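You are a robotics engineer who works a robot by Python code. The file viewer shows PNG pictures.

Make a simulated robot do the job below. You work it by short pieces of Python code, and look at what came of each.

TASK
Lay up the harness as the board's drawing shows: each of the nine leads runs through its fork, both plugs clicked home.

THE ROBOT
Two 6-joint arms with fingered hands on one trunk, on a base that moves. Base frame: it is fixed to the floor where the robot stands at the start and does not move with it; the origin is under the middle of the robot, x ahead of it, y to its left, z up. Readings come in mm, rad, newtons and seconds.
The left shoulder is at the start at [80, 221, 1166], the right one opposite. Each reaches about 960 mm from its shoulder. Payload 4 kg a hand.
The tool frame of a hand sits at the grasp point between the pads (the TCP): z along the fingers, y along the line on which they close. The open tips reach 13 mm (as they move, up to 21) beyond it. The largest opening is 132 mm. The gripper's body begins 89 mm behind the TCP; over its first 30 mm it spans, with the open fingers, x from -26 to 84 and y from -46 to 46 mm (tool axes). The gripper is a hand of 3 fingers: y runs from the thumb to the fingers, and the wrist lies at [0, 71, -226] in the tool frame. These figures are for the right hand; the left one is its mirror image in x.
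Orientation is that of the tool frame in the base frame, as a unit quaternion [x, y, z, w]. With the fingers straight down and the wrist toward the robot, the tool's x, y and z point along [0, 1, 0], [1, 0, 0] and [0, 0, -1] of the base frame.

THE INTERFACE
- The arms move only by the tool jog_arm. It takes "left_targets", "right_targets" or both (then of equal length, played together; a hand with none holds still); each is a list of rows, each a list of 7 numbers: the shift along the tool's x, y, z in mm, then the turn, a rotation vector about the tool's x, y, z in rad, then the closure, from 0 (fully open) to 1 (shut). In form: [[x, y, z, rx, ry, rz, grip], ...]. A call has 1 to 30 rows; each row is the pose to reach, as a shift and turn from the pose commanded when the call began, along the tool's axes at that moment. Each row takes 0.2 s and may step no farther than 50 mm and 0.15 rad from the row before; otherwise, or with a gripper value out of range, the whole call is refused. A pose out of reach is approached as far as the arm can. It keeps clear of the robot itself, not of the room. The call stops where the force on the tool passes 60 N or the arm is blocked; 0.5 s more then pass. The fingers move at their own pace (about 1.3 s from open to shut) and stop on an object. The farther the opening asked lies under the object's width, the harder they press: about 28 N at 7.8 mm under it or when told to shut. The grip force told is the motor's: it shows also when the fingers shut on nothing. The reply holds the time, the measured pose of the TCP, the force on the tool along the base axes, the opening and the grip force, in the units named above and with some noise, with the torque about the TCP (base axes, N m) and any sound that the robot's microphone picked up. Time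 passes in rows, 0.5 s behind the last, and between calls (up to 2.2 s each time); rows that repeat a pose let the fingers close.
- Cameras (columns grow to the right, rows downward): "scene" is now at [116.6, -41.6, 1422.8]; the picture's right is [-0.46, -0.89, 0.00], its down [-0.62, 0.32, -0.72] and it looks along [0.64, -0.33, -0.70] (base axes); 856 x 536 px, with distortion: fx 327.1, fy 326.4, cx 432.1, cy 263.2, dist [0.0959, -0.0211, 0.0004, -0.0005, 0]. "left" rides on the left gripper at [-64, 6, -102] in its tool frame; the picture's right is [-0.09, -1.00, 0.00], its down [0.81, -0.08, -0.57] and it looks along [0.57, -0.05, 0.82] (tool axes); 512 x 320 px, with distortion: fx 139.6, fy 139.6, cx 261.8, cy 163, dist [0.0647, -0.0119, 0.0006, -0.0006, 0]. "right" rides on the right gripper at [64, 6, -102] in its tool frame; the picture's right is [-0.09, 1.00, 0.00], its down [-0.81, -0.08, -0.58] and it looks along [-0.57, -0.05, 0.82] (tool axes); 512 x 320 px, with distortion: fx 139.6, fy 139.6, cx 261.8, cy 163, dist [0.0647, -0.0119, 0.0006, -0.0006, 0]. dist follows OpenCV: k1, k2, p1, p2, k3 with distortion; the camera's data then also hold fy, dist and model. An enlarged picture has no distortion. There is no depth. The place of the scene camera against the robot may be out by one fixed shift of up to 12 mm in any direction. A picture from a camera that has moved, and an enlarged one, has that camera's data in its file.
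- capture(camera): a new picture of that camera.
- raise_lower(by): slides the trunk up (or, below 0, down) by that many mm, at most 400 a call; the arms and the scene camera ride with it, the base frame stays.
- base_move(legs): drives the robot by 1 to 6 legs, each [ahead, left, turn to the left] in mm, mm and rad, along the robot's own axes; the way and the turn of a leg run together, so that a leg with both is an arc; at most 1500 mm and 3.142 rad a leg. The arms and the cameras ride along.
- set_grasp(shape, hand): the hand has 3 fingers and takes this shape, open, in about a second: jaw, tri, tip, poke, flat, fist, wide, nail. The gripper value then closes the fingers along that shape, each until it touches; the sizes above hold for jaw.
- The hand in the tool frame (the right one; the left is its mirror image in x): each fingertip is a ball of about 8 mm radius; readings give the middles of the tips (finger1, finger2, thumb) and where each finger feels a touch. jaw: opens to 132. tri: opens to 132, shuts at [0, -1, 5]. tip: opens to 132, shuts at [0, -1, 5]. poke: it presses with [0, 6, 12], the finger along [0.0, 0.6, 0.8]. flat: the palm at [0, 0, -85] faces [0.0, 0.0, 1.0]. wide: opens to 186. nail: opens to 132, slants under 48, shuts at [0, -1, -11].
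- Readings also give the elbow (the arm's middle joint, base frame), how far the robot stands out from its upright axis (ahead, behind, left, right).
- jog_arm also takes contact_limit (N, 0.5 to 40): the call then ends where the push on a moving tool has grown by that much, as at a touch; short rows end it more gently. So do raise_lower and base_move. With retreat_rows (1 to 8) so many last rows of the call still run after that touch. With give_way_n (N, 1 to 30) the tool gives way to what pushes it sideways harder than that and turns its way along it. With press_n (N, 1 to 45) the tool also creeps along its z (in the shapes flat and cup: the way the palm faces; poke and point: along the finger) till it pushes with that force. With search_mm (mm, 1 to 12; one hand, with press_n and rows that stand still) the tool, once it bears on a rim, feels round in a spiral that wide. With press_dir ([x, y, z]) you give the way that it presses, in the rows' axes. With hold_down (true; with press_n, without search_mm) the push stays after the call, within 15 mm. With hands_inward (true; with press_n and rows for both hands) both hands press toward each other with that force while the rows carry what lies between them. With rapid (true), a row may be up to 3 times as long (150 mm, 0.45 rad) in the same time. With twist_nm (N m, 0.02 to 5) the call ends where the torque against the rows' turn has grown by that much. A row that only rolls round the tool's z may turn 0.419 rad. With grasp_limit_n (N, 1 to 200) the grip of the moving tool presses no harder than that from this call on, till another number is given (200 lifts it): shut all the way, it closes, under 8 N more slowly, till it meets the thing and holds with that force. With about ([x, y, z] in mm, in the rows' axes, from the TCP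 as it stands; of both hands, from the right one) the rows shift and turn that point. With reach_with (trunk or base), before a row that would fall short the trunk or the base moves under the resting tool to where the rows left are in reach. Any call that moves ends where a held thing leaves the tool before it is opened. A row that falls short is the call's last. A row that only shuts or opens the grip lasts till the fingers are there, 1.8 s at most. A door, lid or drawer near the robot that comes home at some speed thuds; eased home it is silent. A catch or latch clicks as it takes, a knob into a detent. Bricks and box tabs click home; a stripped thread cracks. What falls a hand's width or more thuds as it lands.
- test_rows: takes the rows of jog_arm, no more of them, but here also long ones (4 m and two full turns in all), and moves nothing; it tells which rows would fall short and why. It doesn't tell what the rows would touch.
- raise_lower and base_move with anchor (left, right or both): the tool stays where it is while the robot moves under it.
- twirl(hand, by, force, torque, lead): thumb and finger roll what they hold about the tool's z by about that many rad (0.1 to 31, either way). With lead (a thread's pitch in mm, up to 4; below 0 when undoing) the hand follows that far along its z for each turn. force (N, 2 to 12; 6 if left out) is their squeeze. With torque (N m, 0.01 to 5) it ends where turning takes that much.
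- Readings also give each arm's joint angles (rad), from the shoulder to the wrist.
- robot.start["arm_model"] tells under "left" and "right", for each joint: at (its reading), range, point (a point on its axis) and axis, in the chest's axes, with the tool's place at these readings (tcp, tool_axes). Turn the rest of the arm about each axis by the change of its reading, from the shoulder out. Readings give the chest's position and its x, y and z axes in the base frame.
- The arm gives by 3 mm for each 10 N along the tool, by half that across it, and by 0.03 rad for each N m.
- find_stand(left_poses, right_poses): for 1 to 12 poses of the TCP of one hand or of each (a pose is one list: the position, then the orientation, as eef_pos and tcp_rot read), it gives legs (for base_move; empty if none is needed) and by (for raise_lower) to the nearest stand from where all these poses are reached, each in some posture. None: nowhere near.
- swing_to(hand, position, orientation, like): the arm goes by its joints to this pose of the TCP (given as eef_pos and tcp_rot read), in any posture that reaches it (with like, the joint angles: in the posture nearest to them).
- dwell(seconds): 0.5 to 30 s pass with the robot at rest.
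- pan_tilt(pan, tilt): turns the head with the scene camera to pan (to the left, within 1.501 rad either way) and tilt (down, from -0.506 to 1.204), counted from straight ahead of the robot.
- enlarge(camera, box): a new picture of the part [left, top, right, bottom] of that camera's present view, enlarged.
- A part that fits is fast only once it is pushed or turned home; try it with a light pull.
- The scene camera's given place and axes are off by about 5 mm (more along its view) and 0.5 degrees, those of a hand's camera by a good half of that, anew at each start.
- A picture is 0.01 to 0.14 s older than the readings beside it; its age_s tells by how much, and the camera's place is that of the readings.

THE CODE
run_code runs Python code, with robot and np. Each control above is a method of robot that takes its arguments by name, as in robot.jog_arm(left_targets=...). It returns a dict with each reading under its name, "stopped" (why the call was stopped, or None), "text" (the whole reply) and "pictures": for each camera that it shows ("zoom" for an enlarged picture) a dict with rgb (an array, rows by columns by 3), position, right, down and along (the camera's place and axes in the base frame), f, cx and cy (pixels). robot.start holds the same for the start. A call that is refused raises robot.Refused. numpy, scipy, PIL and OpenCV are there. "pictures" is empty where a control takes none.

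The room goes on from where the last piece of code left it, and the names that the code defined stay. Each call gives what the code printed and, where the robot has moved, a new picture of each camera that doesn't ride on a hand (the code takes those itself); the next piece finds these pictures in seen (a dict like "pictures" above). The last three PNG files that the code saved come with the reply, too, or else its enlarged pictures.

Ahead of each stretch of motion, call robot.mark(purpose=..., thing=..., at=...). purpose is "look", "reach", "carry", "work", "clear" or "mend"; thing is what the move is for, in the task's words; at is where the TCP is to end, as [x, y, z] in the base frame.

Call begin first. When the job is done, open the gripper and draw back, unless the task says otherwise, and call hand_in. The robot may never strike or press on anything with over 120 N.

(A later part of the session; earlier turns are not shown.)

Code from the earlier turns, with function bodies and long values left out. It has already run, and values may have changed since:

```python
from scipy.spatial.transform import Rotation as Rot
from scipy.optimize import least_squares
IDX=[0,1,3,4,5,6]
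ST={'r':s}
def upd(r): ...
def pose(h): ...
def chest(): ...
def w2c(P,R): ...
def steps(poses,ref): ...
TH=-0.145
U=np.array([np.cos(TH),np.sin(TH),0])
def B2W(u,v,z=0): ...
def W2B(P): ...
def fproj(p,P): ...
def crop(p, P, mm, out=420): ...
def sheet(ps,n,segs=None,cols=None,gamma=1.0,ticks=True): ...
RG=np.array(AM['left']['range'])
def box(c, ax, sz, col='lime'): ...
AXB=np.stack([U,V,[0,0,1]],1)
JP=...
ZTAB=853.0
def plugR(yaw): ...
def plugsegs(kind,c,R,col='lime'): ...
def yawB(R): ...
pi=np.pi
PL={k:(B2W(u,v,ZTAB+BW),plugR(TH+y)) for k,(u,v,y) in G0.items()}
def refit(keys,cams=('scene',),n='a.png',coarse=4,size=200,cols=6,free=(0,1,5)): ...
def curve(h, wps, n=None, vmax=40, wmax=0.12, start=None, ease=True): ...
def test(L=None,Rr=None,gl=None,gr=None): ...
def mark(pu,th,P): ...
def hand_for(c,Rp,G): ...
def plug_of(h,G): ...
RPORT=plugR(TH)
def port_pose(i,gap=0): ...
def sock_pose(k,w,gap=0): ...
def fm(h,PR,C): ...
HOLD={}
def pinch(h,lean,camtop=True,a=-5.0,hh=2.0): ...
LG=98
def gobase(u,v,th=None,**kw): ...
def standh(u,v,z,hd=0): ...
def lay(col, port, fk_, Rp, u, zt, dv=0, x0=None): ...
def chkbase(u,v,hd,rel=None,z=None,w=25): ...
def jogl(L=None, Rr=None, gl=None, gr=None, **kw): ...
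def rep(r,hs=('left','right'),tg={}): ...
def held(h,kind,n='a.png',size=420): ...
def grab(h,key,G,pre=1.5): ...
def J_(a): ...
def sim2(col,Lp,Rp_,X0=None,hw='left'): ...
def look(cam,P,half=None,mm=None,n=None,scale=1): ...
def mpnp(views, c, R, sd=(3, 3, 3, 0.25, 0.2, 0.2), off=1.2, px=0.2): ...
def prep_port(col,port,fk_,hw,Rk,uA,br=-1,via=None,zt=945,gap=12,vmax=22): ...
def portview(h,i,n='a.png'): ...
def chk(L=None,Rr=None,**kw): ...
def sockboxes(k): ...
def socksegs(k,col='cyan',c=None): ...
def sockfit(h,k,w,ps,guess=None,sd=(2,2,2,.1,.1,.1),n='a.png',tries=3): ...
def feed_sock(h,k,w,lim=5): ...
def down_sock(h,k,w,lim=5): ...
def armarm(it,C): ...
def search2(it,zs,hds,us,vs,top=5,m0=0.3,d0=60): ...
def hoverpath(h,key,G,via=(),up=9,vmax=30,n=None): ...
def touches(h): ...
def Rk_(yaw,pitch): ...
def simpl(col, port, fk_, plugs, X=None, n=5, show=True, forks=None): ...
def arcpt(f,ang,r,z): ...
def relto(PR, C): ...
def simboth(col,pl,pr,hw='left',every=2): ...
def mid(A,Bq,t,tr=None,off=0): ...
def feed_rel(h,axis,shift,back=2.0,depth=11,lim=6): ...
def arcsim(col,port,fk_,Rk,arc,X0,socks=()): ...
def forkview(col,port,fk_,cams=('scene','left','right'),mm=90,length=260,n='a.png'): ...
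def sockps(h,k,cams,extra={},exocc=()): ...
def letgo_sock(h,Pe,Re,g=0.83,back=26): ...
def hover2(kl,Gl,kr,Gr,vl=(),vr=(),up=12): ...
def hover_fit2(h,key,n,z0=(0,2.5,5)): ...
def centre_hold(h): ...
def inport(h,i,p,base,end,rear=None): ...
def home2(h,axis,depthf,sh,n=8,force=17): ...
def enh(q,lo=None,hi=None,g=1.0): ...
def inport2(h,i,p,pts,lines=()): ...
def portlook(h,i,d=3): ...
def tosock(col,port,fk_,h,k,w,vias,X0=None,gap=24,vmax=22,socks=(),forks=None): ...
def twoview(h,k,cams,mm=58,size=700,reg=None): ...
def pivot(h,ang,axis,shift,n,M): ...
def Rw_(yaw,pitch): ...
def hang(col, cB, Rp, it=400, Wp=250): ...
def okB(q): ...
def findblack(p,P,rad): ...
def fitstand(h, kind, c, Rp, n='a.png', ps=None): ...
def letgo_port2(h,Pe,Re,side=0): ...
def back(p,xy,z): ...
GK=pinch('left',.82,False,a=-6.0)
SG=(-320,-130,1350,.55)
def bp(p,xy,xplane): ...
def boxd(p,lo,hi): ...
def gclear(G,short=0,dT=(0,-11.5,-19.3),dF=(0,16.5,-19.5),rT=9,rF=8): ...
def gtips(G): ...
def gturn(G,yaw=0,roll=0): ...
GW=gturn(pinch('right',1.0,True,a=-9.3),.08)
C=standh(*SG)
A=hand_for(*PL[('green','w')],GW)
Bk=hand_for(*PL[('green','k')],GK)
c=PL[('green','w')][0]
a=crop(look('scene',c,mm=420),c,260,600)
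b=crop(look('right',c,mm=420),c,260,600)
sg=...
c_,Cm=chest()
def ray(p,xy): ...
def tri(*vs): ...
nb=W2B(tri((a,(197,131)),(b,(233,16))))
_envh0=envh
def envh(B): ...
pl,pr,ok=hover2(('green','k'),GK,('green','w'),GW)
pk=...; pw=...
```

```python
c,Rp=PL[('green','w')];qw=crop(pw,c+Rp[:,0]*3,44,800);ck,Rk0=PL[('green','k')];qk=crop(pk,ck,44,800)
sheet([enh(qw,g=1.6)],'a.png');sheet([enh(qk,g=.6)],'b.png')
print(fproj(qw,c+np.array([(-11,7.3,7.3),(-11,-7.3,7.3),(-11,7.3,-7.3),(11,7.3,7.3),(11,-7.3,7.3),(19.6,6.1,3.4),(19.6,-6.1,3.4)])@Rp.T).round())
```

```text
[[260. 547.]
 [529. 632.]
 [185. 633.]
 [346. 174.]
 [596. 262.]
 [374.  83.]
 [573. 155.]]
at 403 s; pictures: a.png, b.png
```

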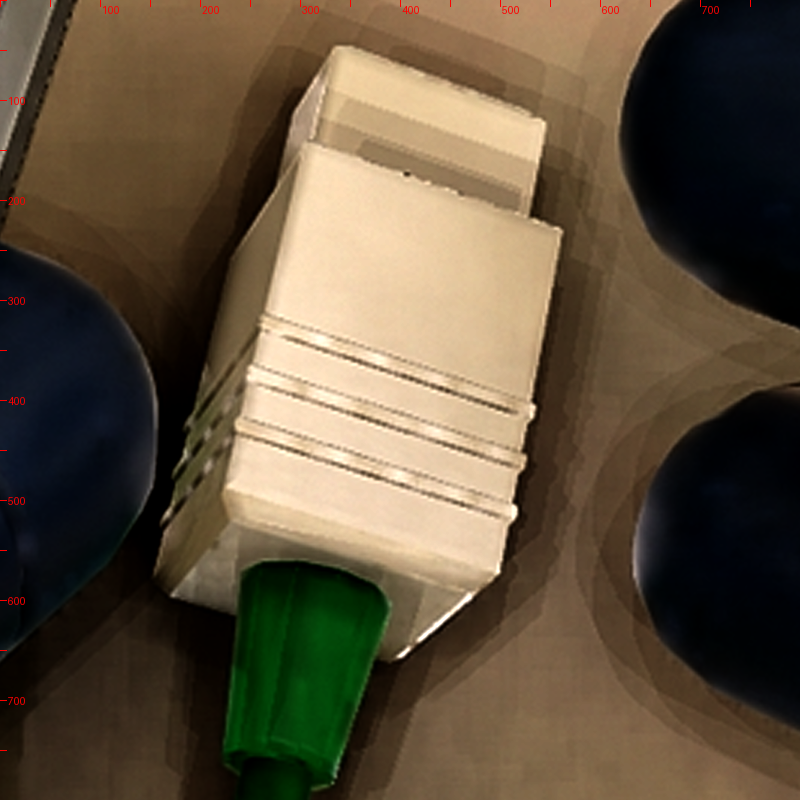

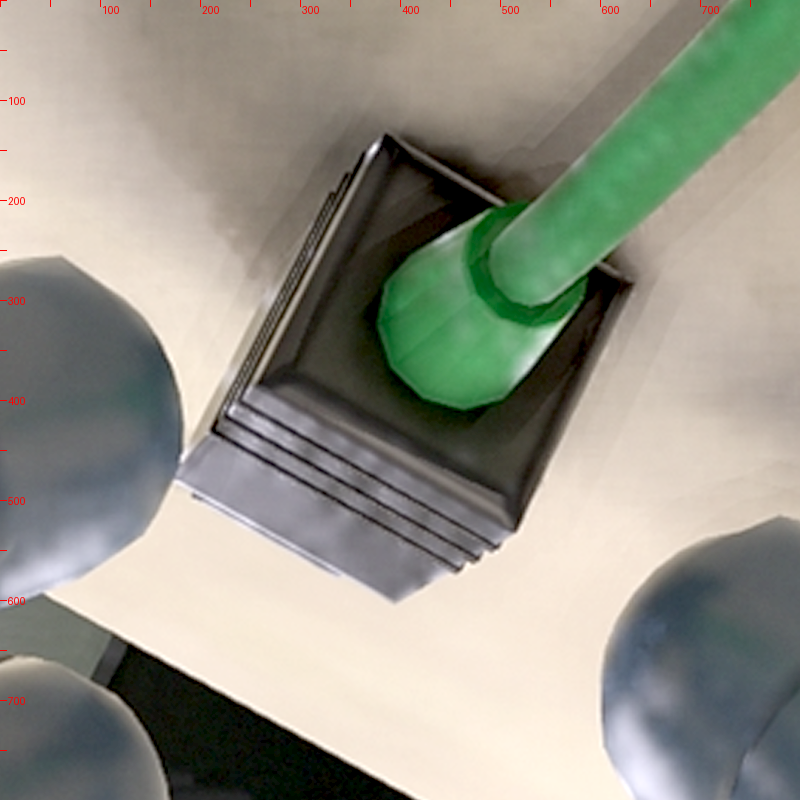

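```python
c1,R1=mpnp([(qw,[((19.6,6.1,3.4),(335,46)),((19.6,-6.1,3.4),(546,120)),((11,7.25,7.25),(304,141)),((11,-7.25,7.25),(562,228)),((-9.7,7.25,7.25),(224,489)),((-9.7,-7.25,7.25),(499,574)),((-9.7,7.25,-7.25),(154,575))],[])],c,Rp,sd=(3,3,3,.01,.01,.1))
print(W2B(c1),yawB(R1))
mk=[(-10,7.25,-7.25),(-10,-7.25,-7.25),(-10,7.25,7.25),(-10,-7.25,7.25),(11,7.25,7.25),(11,-7.25,7.25)]
print(fproj(qk,ck+np.array(mk)@Rk0.T).round())
c2,R2=mpnp([(qk,list(zip(mk,[(634,284),(386,134),(519,529),(246,388),(395,602),(178,480)])),[])],ck,Rk0,sd=(3,3,3,.01,.01,.1));print(W2B(c2),yawB(R2))
c3,R3=mpnp([(qk,list(zip(mk,[(386,134),(634,284),(246,388),(519,529),(178,480),(395,602)])),[])],ck,Rk0,sd=(3,3,3,.01,.01,.1));print(W2B(c3),yawB(R3))
sheet([qw],'a.png',plugsegs('w',c1,R1))
```

```text
pnp d [0.7 2.6 1.2] [-0.002, -0.002, 0.001] off [] sd [0.41 0.18 0.73 0.01 0.01 0.01] res [ 0.2  0.  -0.3 -0.   0.3 -0.2 -0.1 -0.1  0.1  0.  -0.2  0.   0.   0.3]
[615.47 -31.51 861.49] 0.034105878840394954
[[635. 303.]
 [397. 159.]
 [522. 541.]
 [275. 399.]
 [397. 611.]
 [184. 491.]]
pnp d [-3.7 -1.2  0.9] [-0.001, 0.012, 0.022] off [] sd [0.86 0.17 0.35 0.01 0.01 0.01] res [-0.  -0.1 -0.1  0.1 -0.2  0.   0.6 -0.2  0.1  0.1 -0.1  0.1]
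[111.33 -51.27 861.21] -3.0879641506842885
pnp d [-16.5  -2.7   4.1] [-0.755, 0.002, -2.835] off [] sd [1.39 0.24 0.48 0.02 0.01 0.02] res [-0.1  0.5  0.  -0.2  0.6  0.4 -1.2  0.  -0.4 -2.   3.5 -0. ]
[124.15 -49.38 864.38] 0.26250276961943797
at 403 s; pictures: a.png
```

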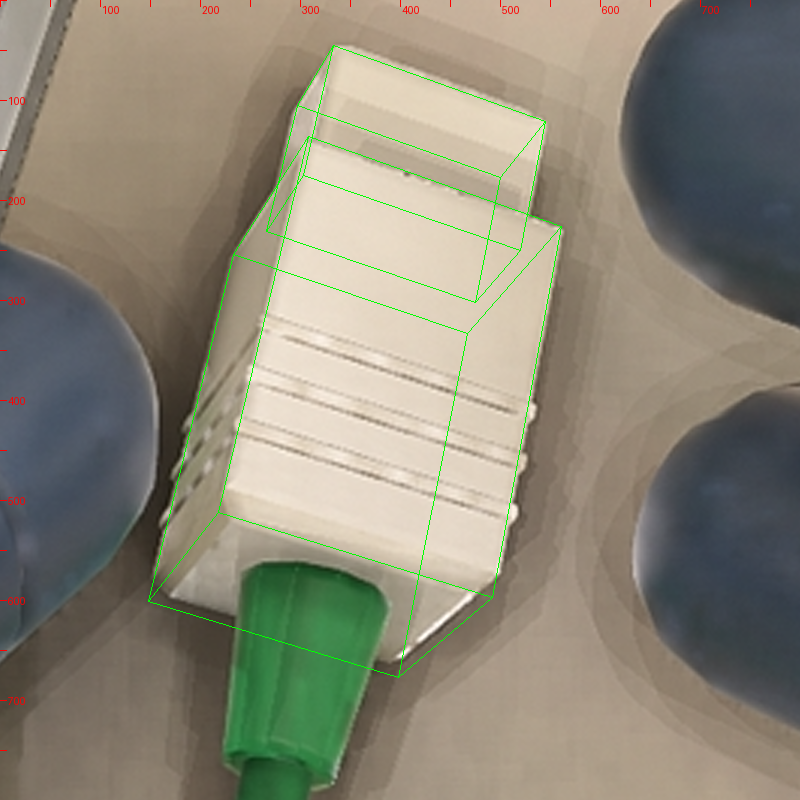

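```python
PL[('green','w')]=(c1,plugR(TH+0.034));PL[('green','k')]=(B2W(109.8,-51.5,860.8),plugR(TH-3.095))
mark('reach','green white plug',hand_for(*PL[('green','w')],GW)[0]);grab('right',('green','w'),GW,pre=1.5);centre_hold('right')
mark('reach','green black plug',hand_for(*PL[('green','k')],GK)[0]);grab('left',('green','k'),GK,pre=1.5);centre_hold('left')
pw=held('right','w','a.png',600);pk=held('left','k','b.png',600)
```

```text
t 406.0 stopped stopped in row 11 (right hand): the force on the tool changed by as much as ['right_touch: [-, -, [-4.9, -19.5, 15.3]]']
  right [605.5 -26.5 873.3] F(uvz) [0.1 0.  1. ] w 17.6 g 0.0 miss [-0.   1.6  6.4] 0.002
touch at 3.3 over the planned grasp
t 407.7 stopped  ['right_touch: [-, [-9.8, 10.0, 4.3], [-2.2, -3.3, 2.9]]']
  right [604.6 -27.8 870.2] F(uvz) [-0.6 -0.5 -1.4] w 10.0 g 19.7 miss [-0.9 -1.2 -0.6] 0.0
[[-5.5, 8.6, 17.7], [-9.1, -14.9, 2.7], [-11.3, 12.3, 5.3]]
right contacts [[-9.6, -9.3, 3.0], [-10.2, 6.0, 4.2]]
tips [[-5.5, 9.7, 17.7], [-9.1, -13.8, 2.7], [-11.3, 13.4, 5.3]]
t 409.9 stopped stopped in row 9 (left hand): the force on the tool changed by as much as w ['left_touch: [-, -, [-5.6, -20.1, 16.0]]']
  left [115.4 -53.5 875.3] F(uvz) [-0.5 -0.8  0.5] w 17.5 g 0.0 miss [0.4 1.5 9.7] 0.006
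touch at 6.1 over the planned grasp
t 411.9 stopped  ['left_touch: [[-9.0, 11.2, 3.6], -, [-2.0, -3.5, 2.2]]']
  left [115.  -54.3 870.6] F(uvz) [ 0.   1.2 -0.3] w 10.4 g 22.8 miss [-0.4 -0.8 -2.2] 0.005
[[-6.1, -16.8, 3.8], [2.8, 7.6, 17.5], [-6.4, 11.2, 6.3]]
left contacts [[-5.8, -11.2, 5.7], [-5.6, 5.1, 5.8]]
tips [[-6.1, -14.7, 3.8], [2.8, 9.7, 17.5], [-6.4, 13.4, 6.3]]
at 412 s; pictures: scene, a.png, b.png
```

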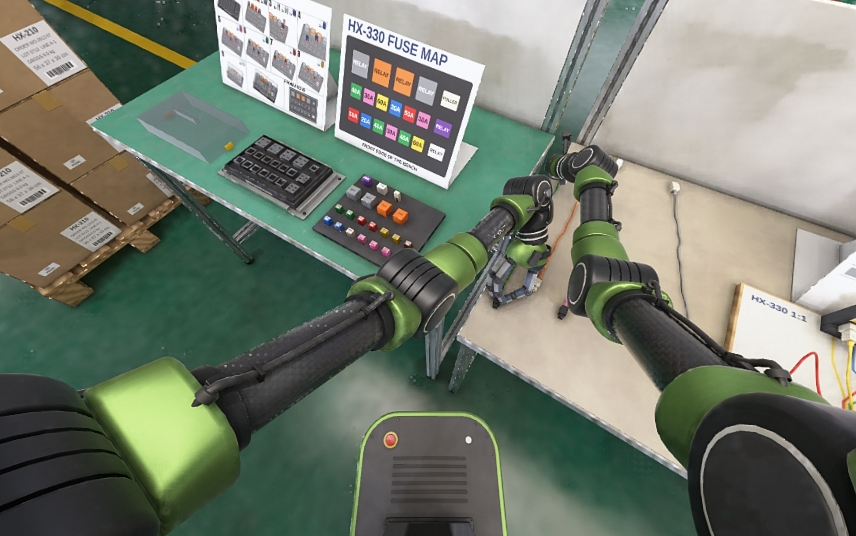

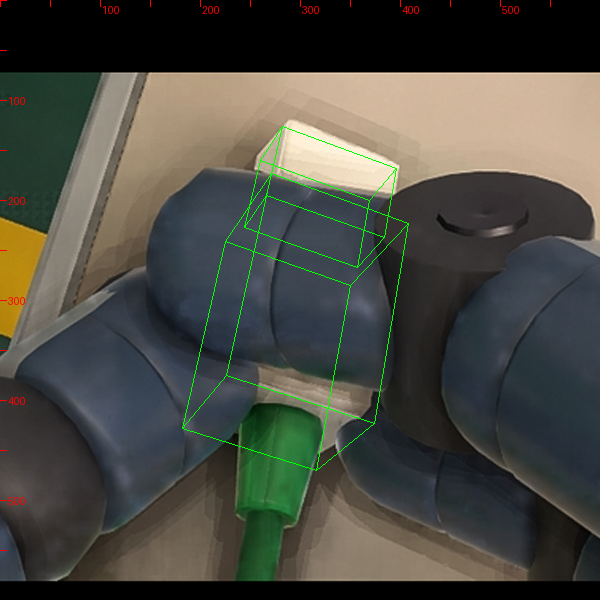

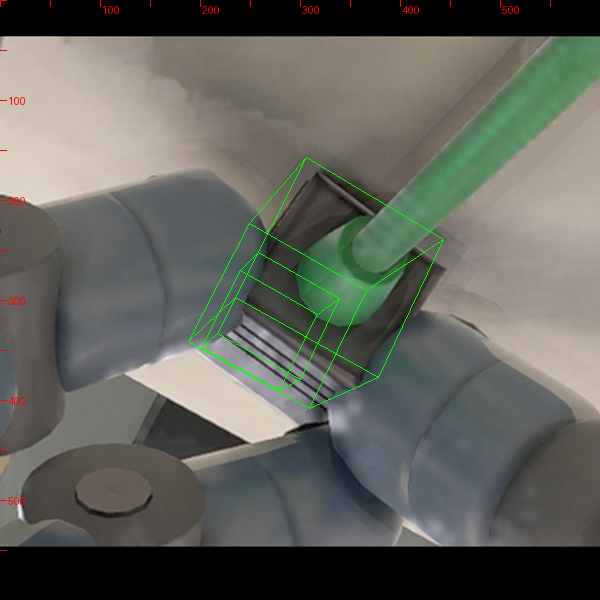

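```python
print(JP,LG)
Aw=hand_for(*port_pose(4,0),HOLD['right']);Aw2=hand_for(*port_pose(4,25),HOLD['right'])
Sk=hand_for(*sock_pose(3,-U,0),HOLD['left']);Sk2=hand_for(*sock_pose(3,-U,30),HOLD['left'])
for yw,pt in((-.5,0),(-.5,-.4),(-.5,.4)):
    Rk=Rk_(yw,pt);print(yw,pt,(AXB.T@Rk[:,0]).round(2))
    for u in(0,60,120):
        for zt in(945,890):
            a=lay('green',4,'A',Rk,u,zt);print('  ',u,zt,W2B(a[0]).round(),a[1:3],'z at u=135: %.0f'%np.interp(-135,-a[3][:,0],a[3][:,2]))
```

```text
{'J1': array([ 201.8, -534.3,  889.5]), 'J2': array([ 127.1, -534.3,  889.5]), 'J3': array([  52.2, -564. ,  889.5]), 'J4': array([  52.2, -698.9,  889.5]), 'J5': array([  52.2, -778.6,  889.5]), 'J6': array([  52.2, -858.4,  889.5]), 'J7': array([  52.4, -993.2,  889.5]), 'J8': array([  127.3, -1023. ,   889.5]), 'J9': array([  202. , -1023. ,   889.5])} 98
Traceback (most recent call last):
  File "code251", line 3, in <module>
    Sk=hand_for(*sock_pose(3,-U,0),HOLD['left']);Sk2=hand_for(*sock_pose(3,-U,30),HOLD['left'])
                 ~~~~~~~~~^^^^^^^^
  File "code31", line 22, in sock_pose
    def sock_pose(k,w,gap=0): return B2W(*JP[k])+UP*(11+gap),Rsock(w)
                                          ~~^^^
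KeyError: 3
at 412 s; pictures: none, as the robot has not moved
```

```python
Sk=hand_for(*sock_pose('J3',-U,0),HOLD['left']);Sk2=hand_for(*sock_pose('J3',-U,30),HOLD['left'])
for yw,pt in((-.5,0),(-.5,-.5),(-.5,.5)):
    Rk=Rk_(yw,pt);print(yw,pt,(AXB.T@Rk[:,0]).round(2))
    for u in(0,60,120):
        for zt in(945,890):
            a=lay('green',4,'A',Rk,u,zt);print('  ',u,zt,W2B(a[0]).round(),a[1:3],'z at u=135: %.0f'%np.interp(-135,-a[3][:,0],a[3][:,2]))
```

```text
-0.5 0 [-0.88  0.48  0.  ]
   0 945 [   0. -500. 1119.] ((0.0, 944.9, 38.0), 542) z at u=135: 1017
   0 890 [  -0. -472. 1027.] ((-0.0, 890.0, 42.0), 212) z at u=135: 931
   60 945 [  60. -390.  921.] ((34.6, 873.3, 61.0), 41) z at u=135: 899
   60 890 [  60. -416.  958.] ((2.3, 873.9, 56.0), -42) z at u=135: 923
   120 945 [ 120. -374.  867.] ((22.0, 873.1, 72.0), -94) z at u=135: 867
   120 890 [ 120. -390.  948.] ((18.7, 873.2, 70.0), -86) z at u=135: 948
-0.5 -0.5 [-0.77  0.42  0.48]
   0 945 [  -0. -503. 1133.] ((0.3, 945.3, 38.0), 670) z at u=135: 1011
   0 890 [  -0. -477. 1040.] ((0.1, 890.3, 41.0), 278) z at u=135: 922
   60 945 [  60. -401.  940.] ((21.2, 873.5, 57.0), 22) z at u=135: 886
   60 890 [  60. -411.  944.] ((-0.1, 874.0, 52.0), -36) z at u=135: 886
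   120 945 [ 120. -376.  924.] ((32.9, 873.0, 70.0), -64) z at u=135: 914
   120 890 [ 120. -397.  971.] ((16.2, 873.3, 63.0), -59) z at u=135: 961
-0.5 0.5 [-0.77  0.42 -0.48]
   0 945 [   0. -498. 1095.] ((0.1, 944.7, 39.0), 491) z at u=135: 1019
   0 890 [  -0. -468.  999.] ((0.1, 890.2, 43.0), 174) z at u=135: 934
   60 945 [  60. -512. 1144.] ((0.1, 945.1, 46.0), 139) z at u=135: 1114
   60 890 [  60. -488. 1069.] ((-0.0, 890.0, 48.0), 20) z at u=135: 1042
   120 945 [ 120. -378.  904.] ((36.9, 872.9, 75.0), -86) z at u=135: 914
   120 890 [ 120. -528. 1114.] ((0.0, 890.2, 56.0), -63) z at u=135: 1124
at 412 s; pictures: none, as the robot has not moved
```

```python
HL=lambda cB,Rp:hand_for(B2W(*cB),Rp,HOLD['left'])
it=[('left',HL((10,-500,1095),Rk_(-.5,.5))),('right',Aw),('right',Aw2),('left',HL((-10,-690,1040),Rk_(0,.6))),('left',Sk),('left',Sk2),('left',HL((0,-480,1020),Rk_(-.5,.5)))]
o=search2(it,(1350,1400,1450),(-.15,0,.15,.3),(-400,-440,-480,-520,-560),(-560,-600,-640,-680,-720),top=10)
```

```text
at 412 s; pictures: none, as the robot has not moved
```

```python
for S in((-440,-605,1450,0),(-480,-640,1450,0),(-400,-640,1450,0),(-480,-640,1400,.2),(-540,-640,1350,.2)):
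    C=standh(*S);print(S,[fm(h,PR,C) for h,PR in it],round(armarm(it[:2],C)))
print(RG[IDX])
for h,PR in it: print(h,'wrist',W2B(PR[0]+PR[1]@[0,71,-226]).round())
```

```text
(-440, -605, 1450, 0) ['-0.35 [-0.2, 0.4, 2.0, -2.4, 2.4, -0.8]', '0.63 [-0.0, 0.5, 0.9, 0.7, -0.9, 0.5]', '0.78 [-0.1, 0.4, 1.1, 0.7, -1.0, 0.6]', '0.10 [-0.6, 0.3, 1.9, -2.8, 1.8, -0.3]', '-0.21 [-0.6, -0.3, 1.9, -3.1, 0.5, -0.9]', '-0.22 [-0.6, -0.3, 2.0, -3.1, 0.5, -0.9]', '-0.23 [-0.2, 0.2, 2.0, -2.5, 2.2, -1.0]'] 200
(-480, -640, 1450, 0) ['-0.36 [-0.1, 0.4, 1.9, -2.4, 2.4, -0.9]', '0.26 [-0.1, 0.7, 0.6, 0.8, -0.8, 0.4]', '0.50 [-0.1, 0.6, 0.8, 0.7, -0.8, 0.6]', '0.15 [-0.5, 0.4, 1.8, -2.7, 1.8, -0.4]', '0.13 [-0.4, -0.3, 1.9, -2.7, 0.5, -1.2]', '0.07 [-0.4, -0.3, 2.0, -2.8, 0.6, -1.2]', '-0.25 [-0.1, 0.3, 1.8, -2.5, 2.3, -1.1]'] 200
(-400, -640, 1450, 0) ['-0.42 [-0.2, 0.3, 2.1, -2.3, 2.4, -0.7]', '0.77 [-0.1, 0.4, 1.1, 0.7, -0.9, 0.7]', '0.69 [-0.1, 0.3, 1.3, 0.6, -1.0, 0.7]', '0.11 [-0.6, 0.2, 2.1, -2.8, 1.8, -0.3]', '-0.12 [-0.5, -0.5, 2.0, -3.0, 0.4, -1.0]', '-0.15 [-0.5, -0.5, 2.1, -3.0, 0.5, -0.9]', '-0.29 [-0.1, 0.1, 2.1, -2.4, 2.3, -1.0]'] 220
(-480, -640, 1400, 0.2) ['-0.38 [-0.4, 0.6, 1.7, -2.4, 2.4, -0.8]', '0.83 [0.1, 0.5, 1.1, 0.6, -1.0, 0.7]', '0.79 [0.1, 0.4, 1.3, 0.6, -1.1, 0.7]', '0.15 [-0.7, 0.5, 1.7, -2.7, 1.9, -0.4]', '0.07 [-0.6, -0.1, 1.9, -2.8, 0.7, -1.2]', '0.03 [-0.6, -0.1, 2.0, -2.8, 0.7, -1.1]', '-0.29 [-0.3, 0.5, 1.7, -2.5, 2.3, -1.0]'] 217
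(-540, -640, 1350, 0.2) ['-0.37 [-0.3, 0.8, 1.5, -2.4, 2.4, -0.9]', '0.63 [0.1, 0.7, 0.9, 0.7, -1.0, 0.7]', '0.79 [0.1, 0.6, 1.1, 0.6, -1.1, 0.7]', '0.13 [-0.6, 0.7, 1.5, -2.7, 1.9, -0.4]', '0.08 [-0.5, 0.0, 1.9, -2.8, 0.8, -1.2]', '0.06 [-0.5, 0.1, 1.9, -2.8, 0.9, -1.1]', '-0.30 [-0.3, 0.7, 1.5, -2.5, 2.3, -1.0]'] 216
[[-1.87  1.87]
 [-1.15  2.16]
 [ 0.03  2.57]
 [-2.86  2.86]
 [-2.01  2.01]
 [-3.    3.  ]]
left wrist [  67. -487. 1335.]
right wrist [ 191. -800. 1061.]
right wrist [ 166. -800. 1061.]
left wrist [   9. -652. 1283.]
left wrist [-137. -526. 1054.]
left wrist [-137. -526. 1084.]
left wrist [  57. -467. 1260.]
at 412 s; pictures: none, as the robot has not moved
```

```python
it=[('left',HL((10,-510,1085),Rk_(-.1,.7))),('right',Aw),('right',Aw2),('left',HL((-10,-690,1040),Rk_(0,.7))),('left',Sk),('left',Sk2),('left',HL((0,-490,1020),Rk_(-.1,.7)))]
o=search2(it,(1300,1350,1400,1450),(-.3,-.15,0,.15,.3),(-440,-480,-520,-560,-600),(-560,-620,-680,-740,-800),top=14)
```

```text
(np.float64(0.27), -520, -620, 1450, 0.3, [0.08, 0.51, 0.68, 0.1, 0.16, 0.11, 0.18], 190)
(np.float64(0.17), -560, -620, 1400, 0.3, [0.05, 0.43, 0.63, 0.11, 0.13, 0.09, 0.13], 193)
at 412 s; pictures: none, as the robot has not moved
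```

```python
it=[('left',HL((10,-510,1075),Rk_(-.2,1.0))),('right',Aw),('right',Aw2),('left',HL((-10,-690,1030),Rk_(-.2,1.0))),('left',Sk),('left',Sk2)]
o=search2(it,(1400,1450,1500),(0,.15,.3,.45,.6),(-480,-510,-540,-570),(-540,-600,-660,-720),top=14)
```

```text
(np.float64(0.77), -570, -720, 1450, 0.6, [0.3, 0.48, 0.65, 0.23, 0.49, 0.52], 205)
(np.float64(0.77), -540, -720, 1500, 0.6, [0.35, 0.41, 0.6, 0.23, 0.41, 0.47], 201)
(np.float64(0.74), -540, -720, 1450, 0.6, [0.25, 0.68, 0.78, 0.22, 0.51, 0.49], 211)
(np.float64(0.73), -510, -720, 1500, 0.6, [0.31, 0.63, 0.69, 0.22, 0.42, 0.48], 206)
(np.float64(0.72), -570, -720, 1400, 0.6, [0.22, 0.7, 0.84, 0.23, 0.47, 0.41], 214)
(np.float64(0.7), -510, -720, 1450, 0.6, [0.21, 0.76, 0.69, 0.21, 0.52, 0.46], 216)
(np.float64(0.69), -540, -720, 1450, 0.45, [0.21, 0.51, 0.68, 0.21, 0.51, 0.45], 216)
(np.float64(0.69), -480, -720, 1500, 0.6, [0.27, 0.7, 0.62, 0.21, 0.43, 0.49], 210)
(np.float64(0.67), -510, -720, 1500, 0.45, [0.27, 0.45, 0.62, 0.2, 0.42, 0.48], 212)
(np.float64(0.63), -570, -720, 1450, 0.45, [0.25, 0.19, 0.47, 0.22, 0.5, 0.47], 208)
(np.float64(0.63), -480, -720, 1500, 0.45, [0.24, 0.63, 0.66, 0.19, 0.42, 0.48], 218)
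(np.float64(0.62), -570, -660, 1450, 0.6, [0.33, 0.5, 0.67, 0.19, 0.39, 0.41], 182)
(np.float64(0.61), -540, -660, 1500, 0.6, [0.33, 0.44, 0.62, 0.18, 0.3, 0.37], 177)
(np.float64(0.6), -570, -660, 1400, 0.6, [0.27, 0.72, 0.85, 0.18, 0.36, 0.3], 190)
at 412 s; pictures: none, as the robot has not moved
```

```python
SB=(-540,-720,1450,.5);CB=standh(*SB);RkG=Rk_(-.2,1.0)
for u in(-20,10,40):
    for zt in(950,915,890):
        a=lay('green',4,'A',RkG,u,zt);print('  ',u,zt,W2B(a[0]).round(),a[1:3],'z at u=135: %.0f'%np.interp(-135,-a[3][:,0],a[3][:,2]),fm('left',hand_for(a[0],RkG,HOLD['left']),CB))
Wc=hand_for(B2W(320,-746,1040),RPORT,HOLD['right']);Kc=HL((0,-520,1090),RkG)
X,ten,zm=sim2('green',Kc,Wc,None,'right');print(ten,zm,X[::4].round().tolist())
mark('carry','green lead',Wc[0]);r=upd(robot.raise_lower(by=round(1450-chest()[0][2])));rep(r);print(chest()[0])
pl=curve('left',[relto(Kc,CB)],vmax=26);pr=curve('right',[relto(Wc,CB)],n=len(pl));print(steps(pl,pose('left')),steps(pr,pose('right')),W2B(pl[-1][0]),W2B(pr[-1][0]))
print(chk(pl,pr),test(pl,pr,1,1));simboth('green',pl,pr,'right')
pw=held('right','w','a.png',500);pk=held('left','k','b.png',500)
```

```text
-20 950 [ -20. -510. 1065.] ((-0.5, 949.4, 36.0), 888) z at u=135: 1008 0.20 [-0.4, 0.4, 1.8, -2.5, 1.8, -1.2]
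   -20 915 [ -20. -490.  996.] ((0.1, 915.0, 39.0), 385) z at u=135: 957 0.33 [-0.4, 0.4, 1.7, -2.5, 1.7, -1.3]
   -20 890 [ -20. -480.  937.] ((-0.0, 890.0, 41.0), 247) z at u=135: 915 0.38 [-0.4, 0.3, 1.5, -2.5, 1.6, -1.4]
   10 950 [  10. -514. 1089.] ((0.0, 950.0, 39.0), 388) z at u=135: 1037 0.20 [-0.4, 0.5, 1.7, -2.5, 1.8, -1.2]
   10 915 [  10. -495. 1033.] ((0.0, 915.1, 42.0), 157) z at u=135: 990 0.29 [-0.4, 0.5, 1.6, -2.5, 1.7, -1.3]
   10 890 [  10. -484.  986.] ((0.1, 890.4, 44.0), 81) z at u=135: 950 0.38 [-0.4, 0.4, 1.5, -2.5, 1.6, -1.4]
   40 950 [  40. -522. 1112.] ((0.3, 949.9, 44.0), 168) z at u=135: 1084 0.21 [-0.5, 0.6, 1.6, -2.5, 1.8, -1.2]
   40 915 [  40. -505. 1065.] ((0.0, 915.1, 46.0), 45) z at u=135: 1043 0.28 [-0.4, 0.6, 1.5, -2.5, 1.7, -1.2]
   40 890 [  40. -497. 1025.] ((0.0, 890.0, 47.0), -7) z at u=135: 1008 0.35 [-0.4, 0.5, 1.5, -2.5, 1.7, -1.3]
-100 968 [[299.0, -746.0, 1040.0], [252.0, -739.0, 1021.0], [214.0, -719.0, 991.0], [181.0, -685.0, 971.0], [152.0, -644.0, 973.0], [129.0, -605.0, 999.0], [111.0, -578.0, 1039.0], [91.0, -557.0, 1082.0], [56.0, -538.0, 1115.0], [11.0, -522.0, 1108.0]]
t 413.8 stopped  ['left_touch: [[-8.6, 9.6, 4.2], -, [-1.8, -4.5, 2.8]]', 'right_touch: [-, [-9.2, 10.2, 5.0], [-1.8, -3.7, 4.0]]']
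  left [114.7 -54.2 970.5] F(uvz) [ 0.9 -0.5  0.4] w 8.4 g 21.8
  right [605.9 -28.  969.5] F(uvz) [-0.2  0.1 -1. ] w 7.1 g 22.4
[  92.5    5.  1450.6]
(np.float64(28.035306344968564), 0.1351171618200574) (np.float64(19.01840247749998), 0.0017487260519946008) [ 198.16   88.55 1101.12] [ 523.32 -113.36 1049.02]
left 9 rows; joint margin 0.11@3 jump 0.18 clear tips 93@0 fingers 114 body 150 cam 134 arm 243 q_end [-0.46  0.5   0.    1.73 -2.48  1.82 -1.14]
right 9 rows; joint margin 0.58@0 jump 0.11 clear tips 87@0 fingers 100 body 124 cam 184 arm 187 q_end [ 0.35  0.37  0.    1.56  0.52 -1.26  0.95]
arm-arm 52@0
left plug clearance min 95@0 end 173
right plug clearance min 91@0 end 164
test: every row is in reach
True True
lead (row,tension,low z) [(0, 212, 910), (2, 23, 900), (4, -54, 914), (6, -87, 942), (8, -100, 969)]
at 414 s; pictures: scene, a.png, b.png
```

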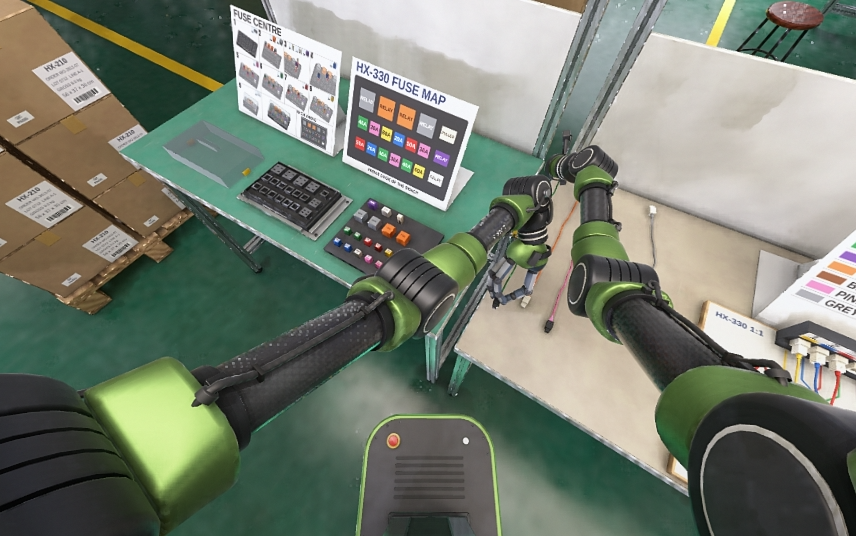

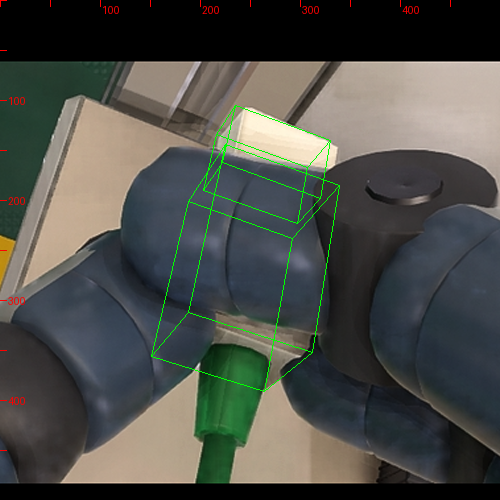

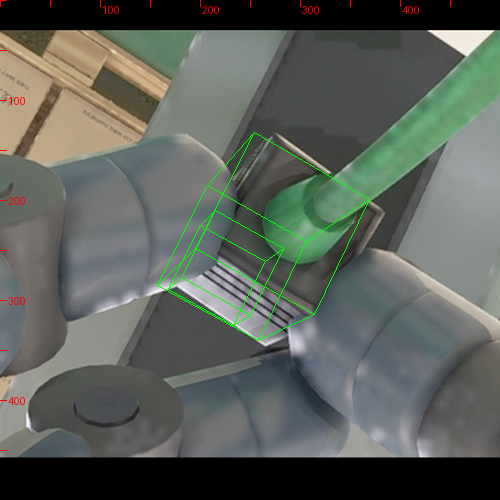

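```python
Wc=hand_for(B2W(335,-746,1075),RPORT,HOLD['right']);Kc=HL((-25,-512,1085),RkG)
pl=curve('left',[relto(Kc,CB)],vmax=26);pr=curve('right',[relto(Wc,CB)],n=len(pl))
ok=chk(pl,pr) and test(pl,pr,1,1);X=simboth('green',pl,pr,'right',every=len(pl)-1)
rel={'left':w2c(*pl[-1]),'right':w2c(*pr[-1])}
if ok and X[:,2].min()>1005 and chkbase(SB[0],SB[1],SB[3],rel):
    jogl(pl,pr,1,1);gobase(SB[0],SB[1],TH+SB[3])
```

```text
left 9 rows; joint margin 0.09@4 jump 0.20 clear tips 93@0 fingers 114 body 150 cam 133 arm 245 q_end [-0.44  0.44  0.    1.81 -2.47  1.85 -1.14]
right 9 rows; joint margin 0.59@0 jump 0.11 clear tips 90@0 fingers 103 body 127 cam 187 arm 198 q_end [ 0.35  0.43  0.    1.56  0.52 -1.32  0.99]
arm-arm 53@0
left plug clearance min 94@0 end 168
right plug clearance min 94@0 end 199
test: every row is in reach
lead (row,tension,low z) [(0, 245, 915), (8, -56, 1005)]
at 414 s; pictures: scene
```

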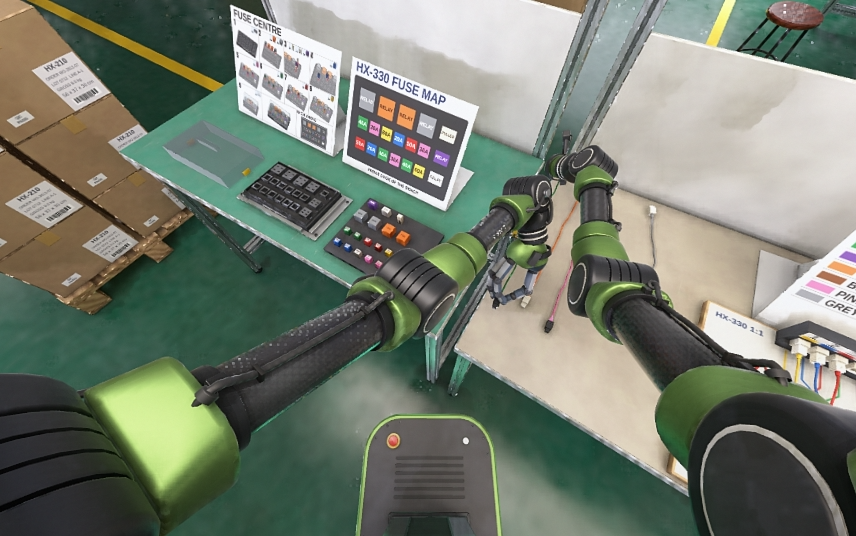

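```python
Wc=hand_for(B2W(335,-746,1090),RPORT,HOLD['right']);Kc=HL((-25,-512,1095),RkG)
pl=curve('left',[relto(Kc,CB)],vmax=26);pr=curve('right',[relto(Wc,CB)],n=len(pl))
ok=chk(pl,pr) and test(pl,pr,1,1);X=simboth('green',pl,pr,'right',every=len(pl)-1)
rel={'left':w2c(*pl[-1]),'right':w2c(*pr[-1])}
if ok and chkbase(SB[0],SB[1],SB[3],rel):
    jogl(pl,pr,1,1);gobase(SB[0],SB[1],TH+SB[3])
```

```text
left 9 rows; joint margin 0.08@4 jump 0.20 clear tips 93@0 fingers 115 body 151 cam 134 arm 245 q_end [-0.44  0.46  0.    1.82 -2.46  1.86 -1.12]
right 9 rows; joint margin 0.59@0 jump 0.11 clear tips 91@0 fingers 104 body 128 cam 188 arm 201 q_end [ 0.35  0.45  0.    1.59  0.51 -1.35  1.01]
arm-arm 53@0
left plug clearance min 95@0 end 178
right plug clearance min 95@0 end 214
test: every row is in reach
lead (row,tension,low z) [(0, 245, 916), (8, -57, 1017)]
base way {'left': (192, 0, 0.14, [-31.0, -516.0, 1105.0]), 'right': (186, 19, 0.65, [324.0, -741.0, 1099.0])}
t 416.1 stopped  ['left_touch: [[-9.1, 9.9, 3.9], -, [-1.4, -3.8, 3.4]]', 'right_touch: [-, [-8.8, 9.0, 4.5], [-2.3, -5.1, 3.5]]']
  left [ 173.3   96.  1106.5] F(uvz) [ 1.3 -0.2 -0.6] w 8.5 g 22.3 miss [0.5 0.7 0.3] 0.007
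  right [ 537.7 -111.6 1099.7] F(uvz) [ 0.6 -0.3 -0.1] w 6.4 g 22.1 miss [-0.8  1.   0.8] 0.004
t 420.2 stopped  ['left_touch: [[-8.1, 9.9, 4.1], -, [-2.6, -5.1, 3.2]]', 'right_touch: [-, [-9.4, 9.1, 4.7], [-0.8, -4.7, 3.9]]']
  left [ -31.6 -513.8 1106.7] F(uvz) [-0.   0.1 -0.6] w 8.1 g 22.1
  right [ 326.3 -733.9 1100.1] F(uvz) [ 0.  -0.7  0.4] w 6.4 g 21.8
base [-537.19 -720.8 ] 0.513
at 420 s; pictures: scene
```

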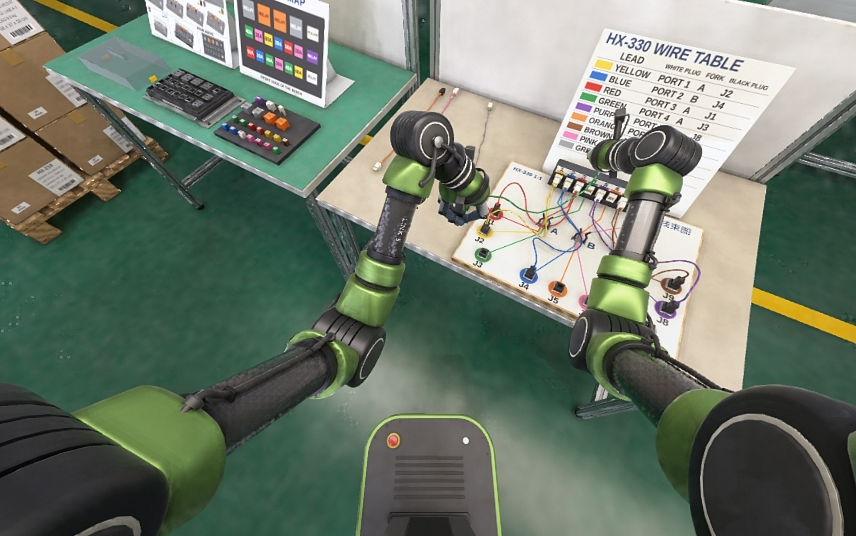

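```python
pl,pr=prep_port('green',4,'A','right',RkG,0,zt=955)
ok=chk(pl,pr) and test(pl,pr,1,1);X=simboth('green',pl,pr,'right',every=3)
if ok:
    mark('carry','green white plug to port 4',pr[-1][0]);jogl(pl,pr,1,1);p=portview('right',4)
```

```text
black at [  -0. -515. 1088.] ((-0.1, 954.5, 38.0), 575) (np.float64(1.9821096950814843), 0.0017624739170624675)
left 9 rows; joint margin 0.14@0 jump 0.01 clear tips 1085@8 fingers 1120 body 1167 cam 324 arm 1072 q_end [-0.45  0.46  0.    1.78 -2.47  1.83 -1.14]
right 9 rows; joint margin 0.70@0 jump 0.09 clear tips 23@8 fingers 36 body 36 cam 120 arm 162 q_end [ 0.37  0.45  0.    1.03  0.67 -0.88  0.66]
arm-arm 211@0
left plug clearance min 1069@8 end 1069
right plug clearance min 27@8 end 27
test: every row is in reach
lead (row,tension,low z) [(0, -55, 1007), (3, -21, 970), (6, 110, 929)]
t 423.6 stopped  ['left_touch: [[-9.5, 8.5, 3.2], -, [-2.4, -4.5, 2.2]]', 'right_touch: [-, [-8.4, 9.4, 4.7], [-1.6, -4.3, 5.0]]']
  left [ -18.3 -517.4 1096.8] F(uvz) [-0.4 -1.1 -0.5] w 7.8 g 22.4 miss [ 2.8  1.8 -0.8] 0.002
  right [ 345.9 -740.6  912.3] F(uvz) [ 0.3 -0.6  0.8] w 7.1 g 9.7 miss [2.2 0.6 0.4] 0.004
register right [ 1.1 -1.1  0.8] score 0.55 214
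 with depth [ 1.7 -0.8  0. ]
expected [[415.0, 295.0], [405.0, 674.0], [380.0, 797.0]]
at 424 s; pictures: scene, a.png
```

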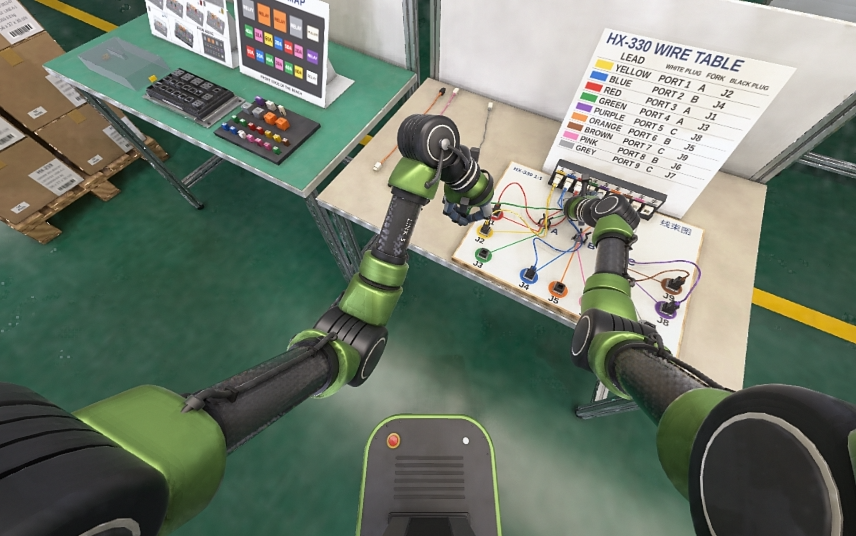

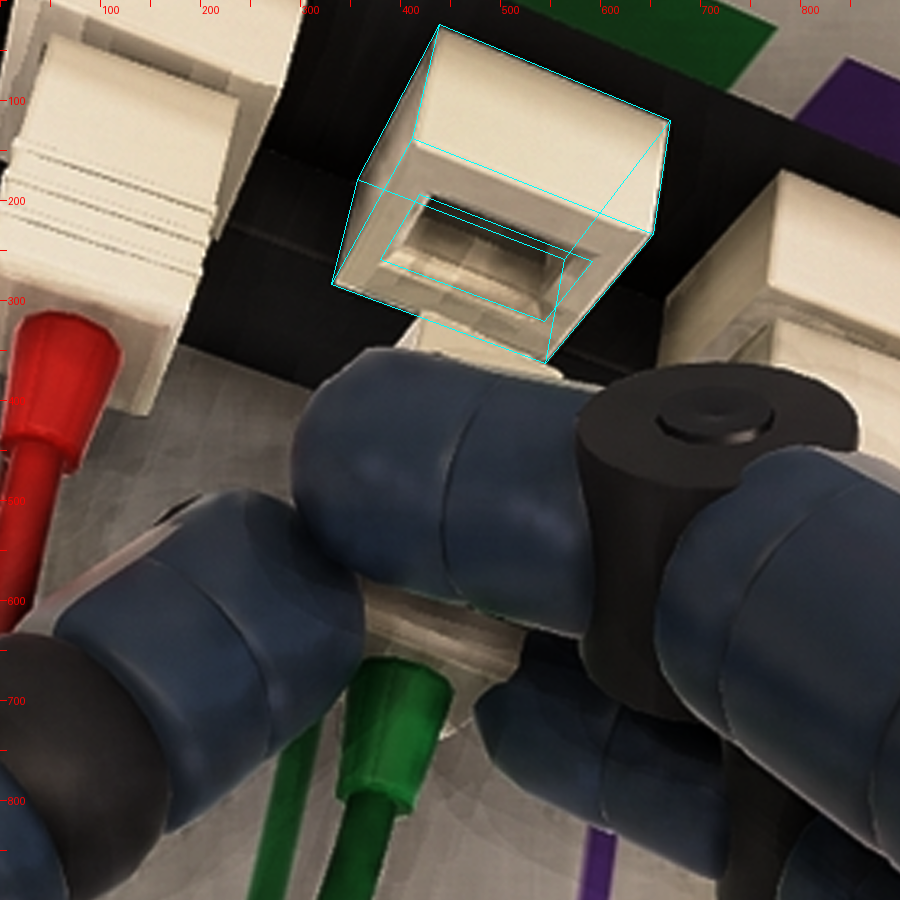

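```python
c,Rp=plug_of('right',HOLD['right']);z=look('right',c,mm=100);q=crop(z,c-Rp[:,0]*0,56,1000);sheet([enh(q,g=.9)],'a.png')
for cam in('left','scene'):
    s=crop(look(cam,c,mm=140),c,90,600);sheet([s],'b.png' if cam=='left' else 'c.png',plugsegs('w',c,Rp))
print([l for l in ST['r']['text'].split('\n') if l.startswith('right')])
```

```text
['right_eef_pos: [665.0, -695.3, 909.2]', 'right_tcp_rot: [0.867, 0.137, 0.454, 0.153]', 'right_contact_force: [0.2, -0.6, 0.8]', 'right_ft_torque: [0.01, 0.0, 0.01]', 'right_grip_width: 7.1', 'right_grasp_force: 9.7', 'right_shape: tip', 'right_fingertips: [[12.3, 3.3, 1.4], [-12.5, 14.5, 4.9], [-0.9, -9.6, 2.7]]', 'right_touch: [-, [-8.4, 9.4, 4.7], [-1.6, -4.3, 5.0]]', 'right_joint angles: [0.368, 0.449, 0.0, 1.037, 0.668, -0.894, 0.663]', 'right_elbow: [143.3, -725.8, 1128.5]', "right joints allow a turn about the tool's z of: [1.222, -4.363]"]
at 424 s; pictures: a.png, b.png, c.png
```

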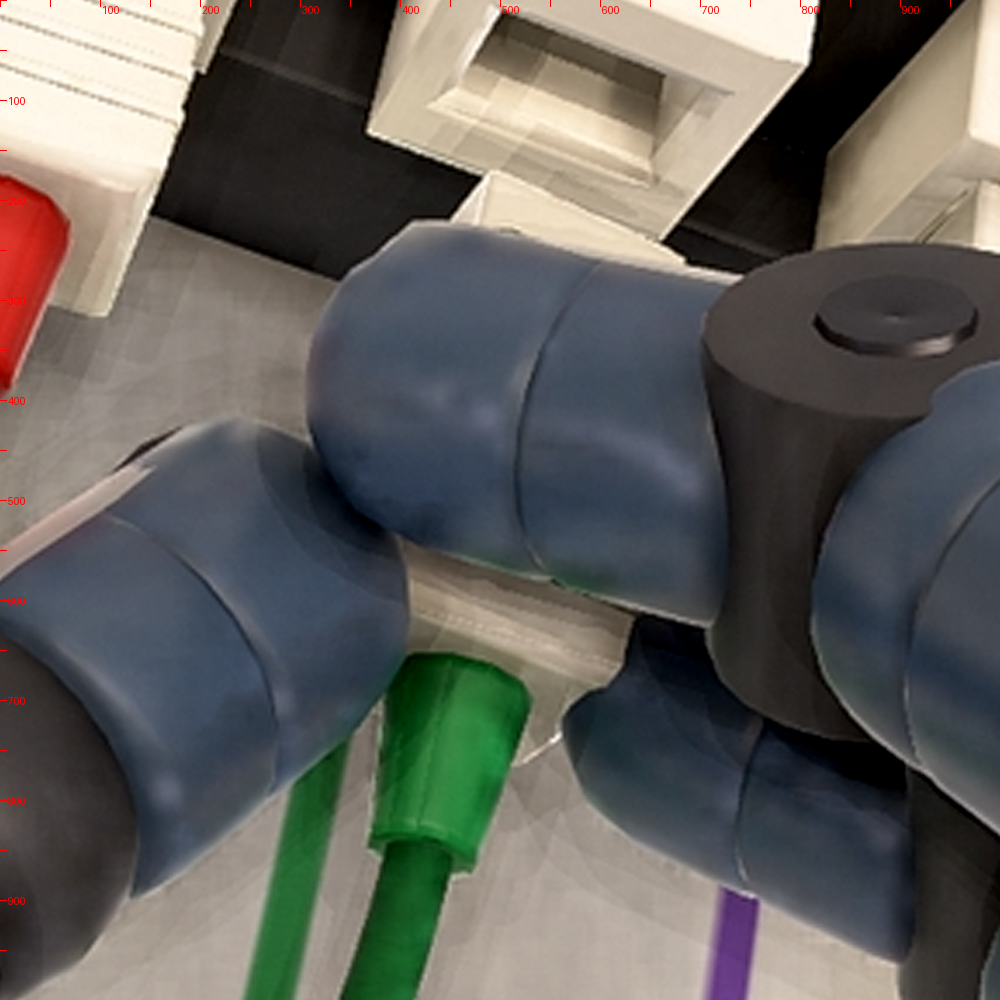

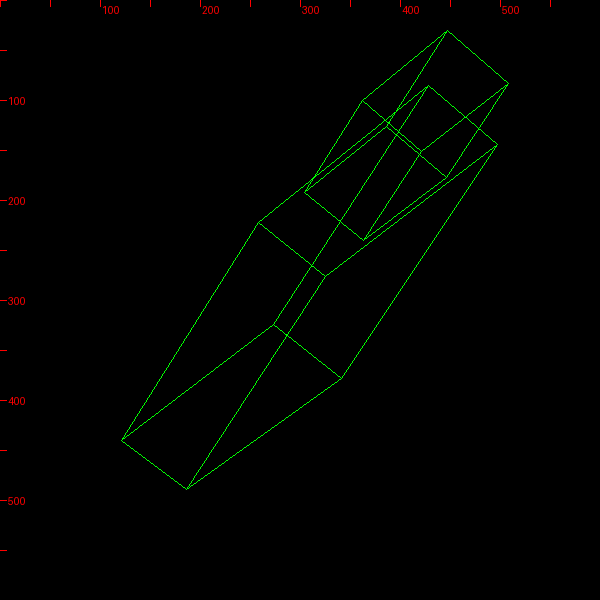

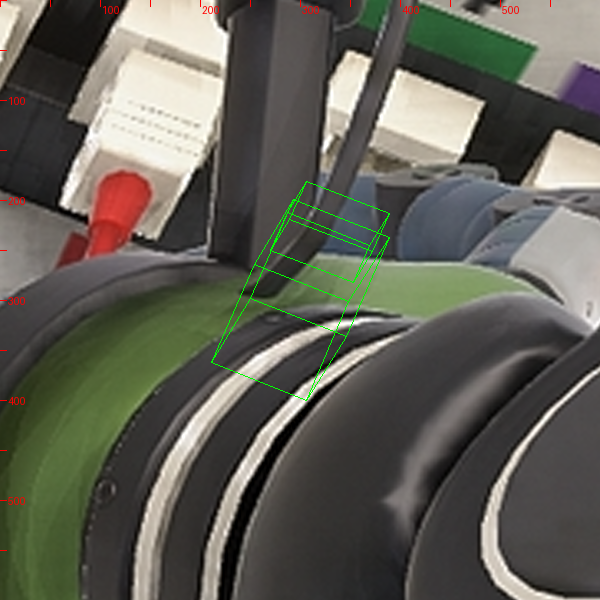

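```python
def pivfit(p,pts,lines,c,R,piv,sd=(1.0,.8,1.0,.08,.25,.1),px=.2,circ=()):
    piv=np.array(piv,float);M=c+R@piv;k=p['f']/((c-p['position'])@p['along']);sd=np.array(sd)
    def mk(x):
        RR=R@Rot.from_rotvec(x[3:]).as_matrix();return M+R@x[:3]-RR@piv,RR
    def res(x):
        cc,RR=mk(x);o=[]
        for m,xy in pts:o+=list((fproj(p,cc+RR@np.array(m,float))[0]-xy)/k/px)
        for m1,m2,xys in lines:
            a,b=fproj(p,cc+np.array([m1,m2],float)@RR.T);t=(b-a)/np.linalg.norm(b-a);o+=[(t[0]*(w[1]-a[1])-t[1]*(w[0]-a[0]))/k/px for w in xys]
        return np.r_[o,x/sd]
    so=least_squares(res,np.zeros(6),loss='soft_l1',f_scale=2);x=so.x
    print('pivot shift',x[:3].round(1),'turn',x[3:].round(3).tolist(),'sd',np.sqrt(np.diag(np.linalg.inv(so.jac.T@so.jac))).round(2),'res',(so.fun[:-6]*px).round(1));return mk(x)
def bootsegs(c,R):
    o=[]
    for x,r_ in((-11,4.05),(-21,3.0)):
        pts=[c+R@[x,r_*np.cos(t),r_*np.sin(t)] for t in np.linspace(0,2*pi,17)];o+=[(a,b,'red') for a,b in zip(pts,pts[1:])]
    return o
def wsegs(c,R): return box(c,R,[(-9.7,11),(-7.25,7.25),(-7.25,7.25)],'lime')+box(c,R,[(11,19.6),(-6.1,6.1),(-3.4,3.4)],'lime')+bootsegs(c,R)
sheet([qw],'b.png',wsegs(c1,R1))
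cf,Rf=pivfit(q,[((19.6,6.1,3.4),(492,170)),((19.6,-6.1,3.4),(684,258)),((-9.7,-7.25,7.25),(624,660)),((-21,0,0),(421,858))],[((-9.7,7.25,7.25),(-9.7,-7.25,7.25),[(415,596)])],c,Rp,(-10,0,3.5))
sheet([enh(q,g=.9)],'a.png',wsegs(cf,Rf));print((Rp.T@q['along']).round(2))
```

```text
pivot shift [-0.4  0.1 -1.3] turn [-0.072, 0.013, -0.046] sd [0.41 0.31 0.86 0.03 0.02 0.01] res [-0.1  0.4 -0.  -0.5  0.3  0.2 -0.3  0.   0.3]
[ 0.4  -0.23 -0.89]
at 424 s; pictures: b.png, a.png
```

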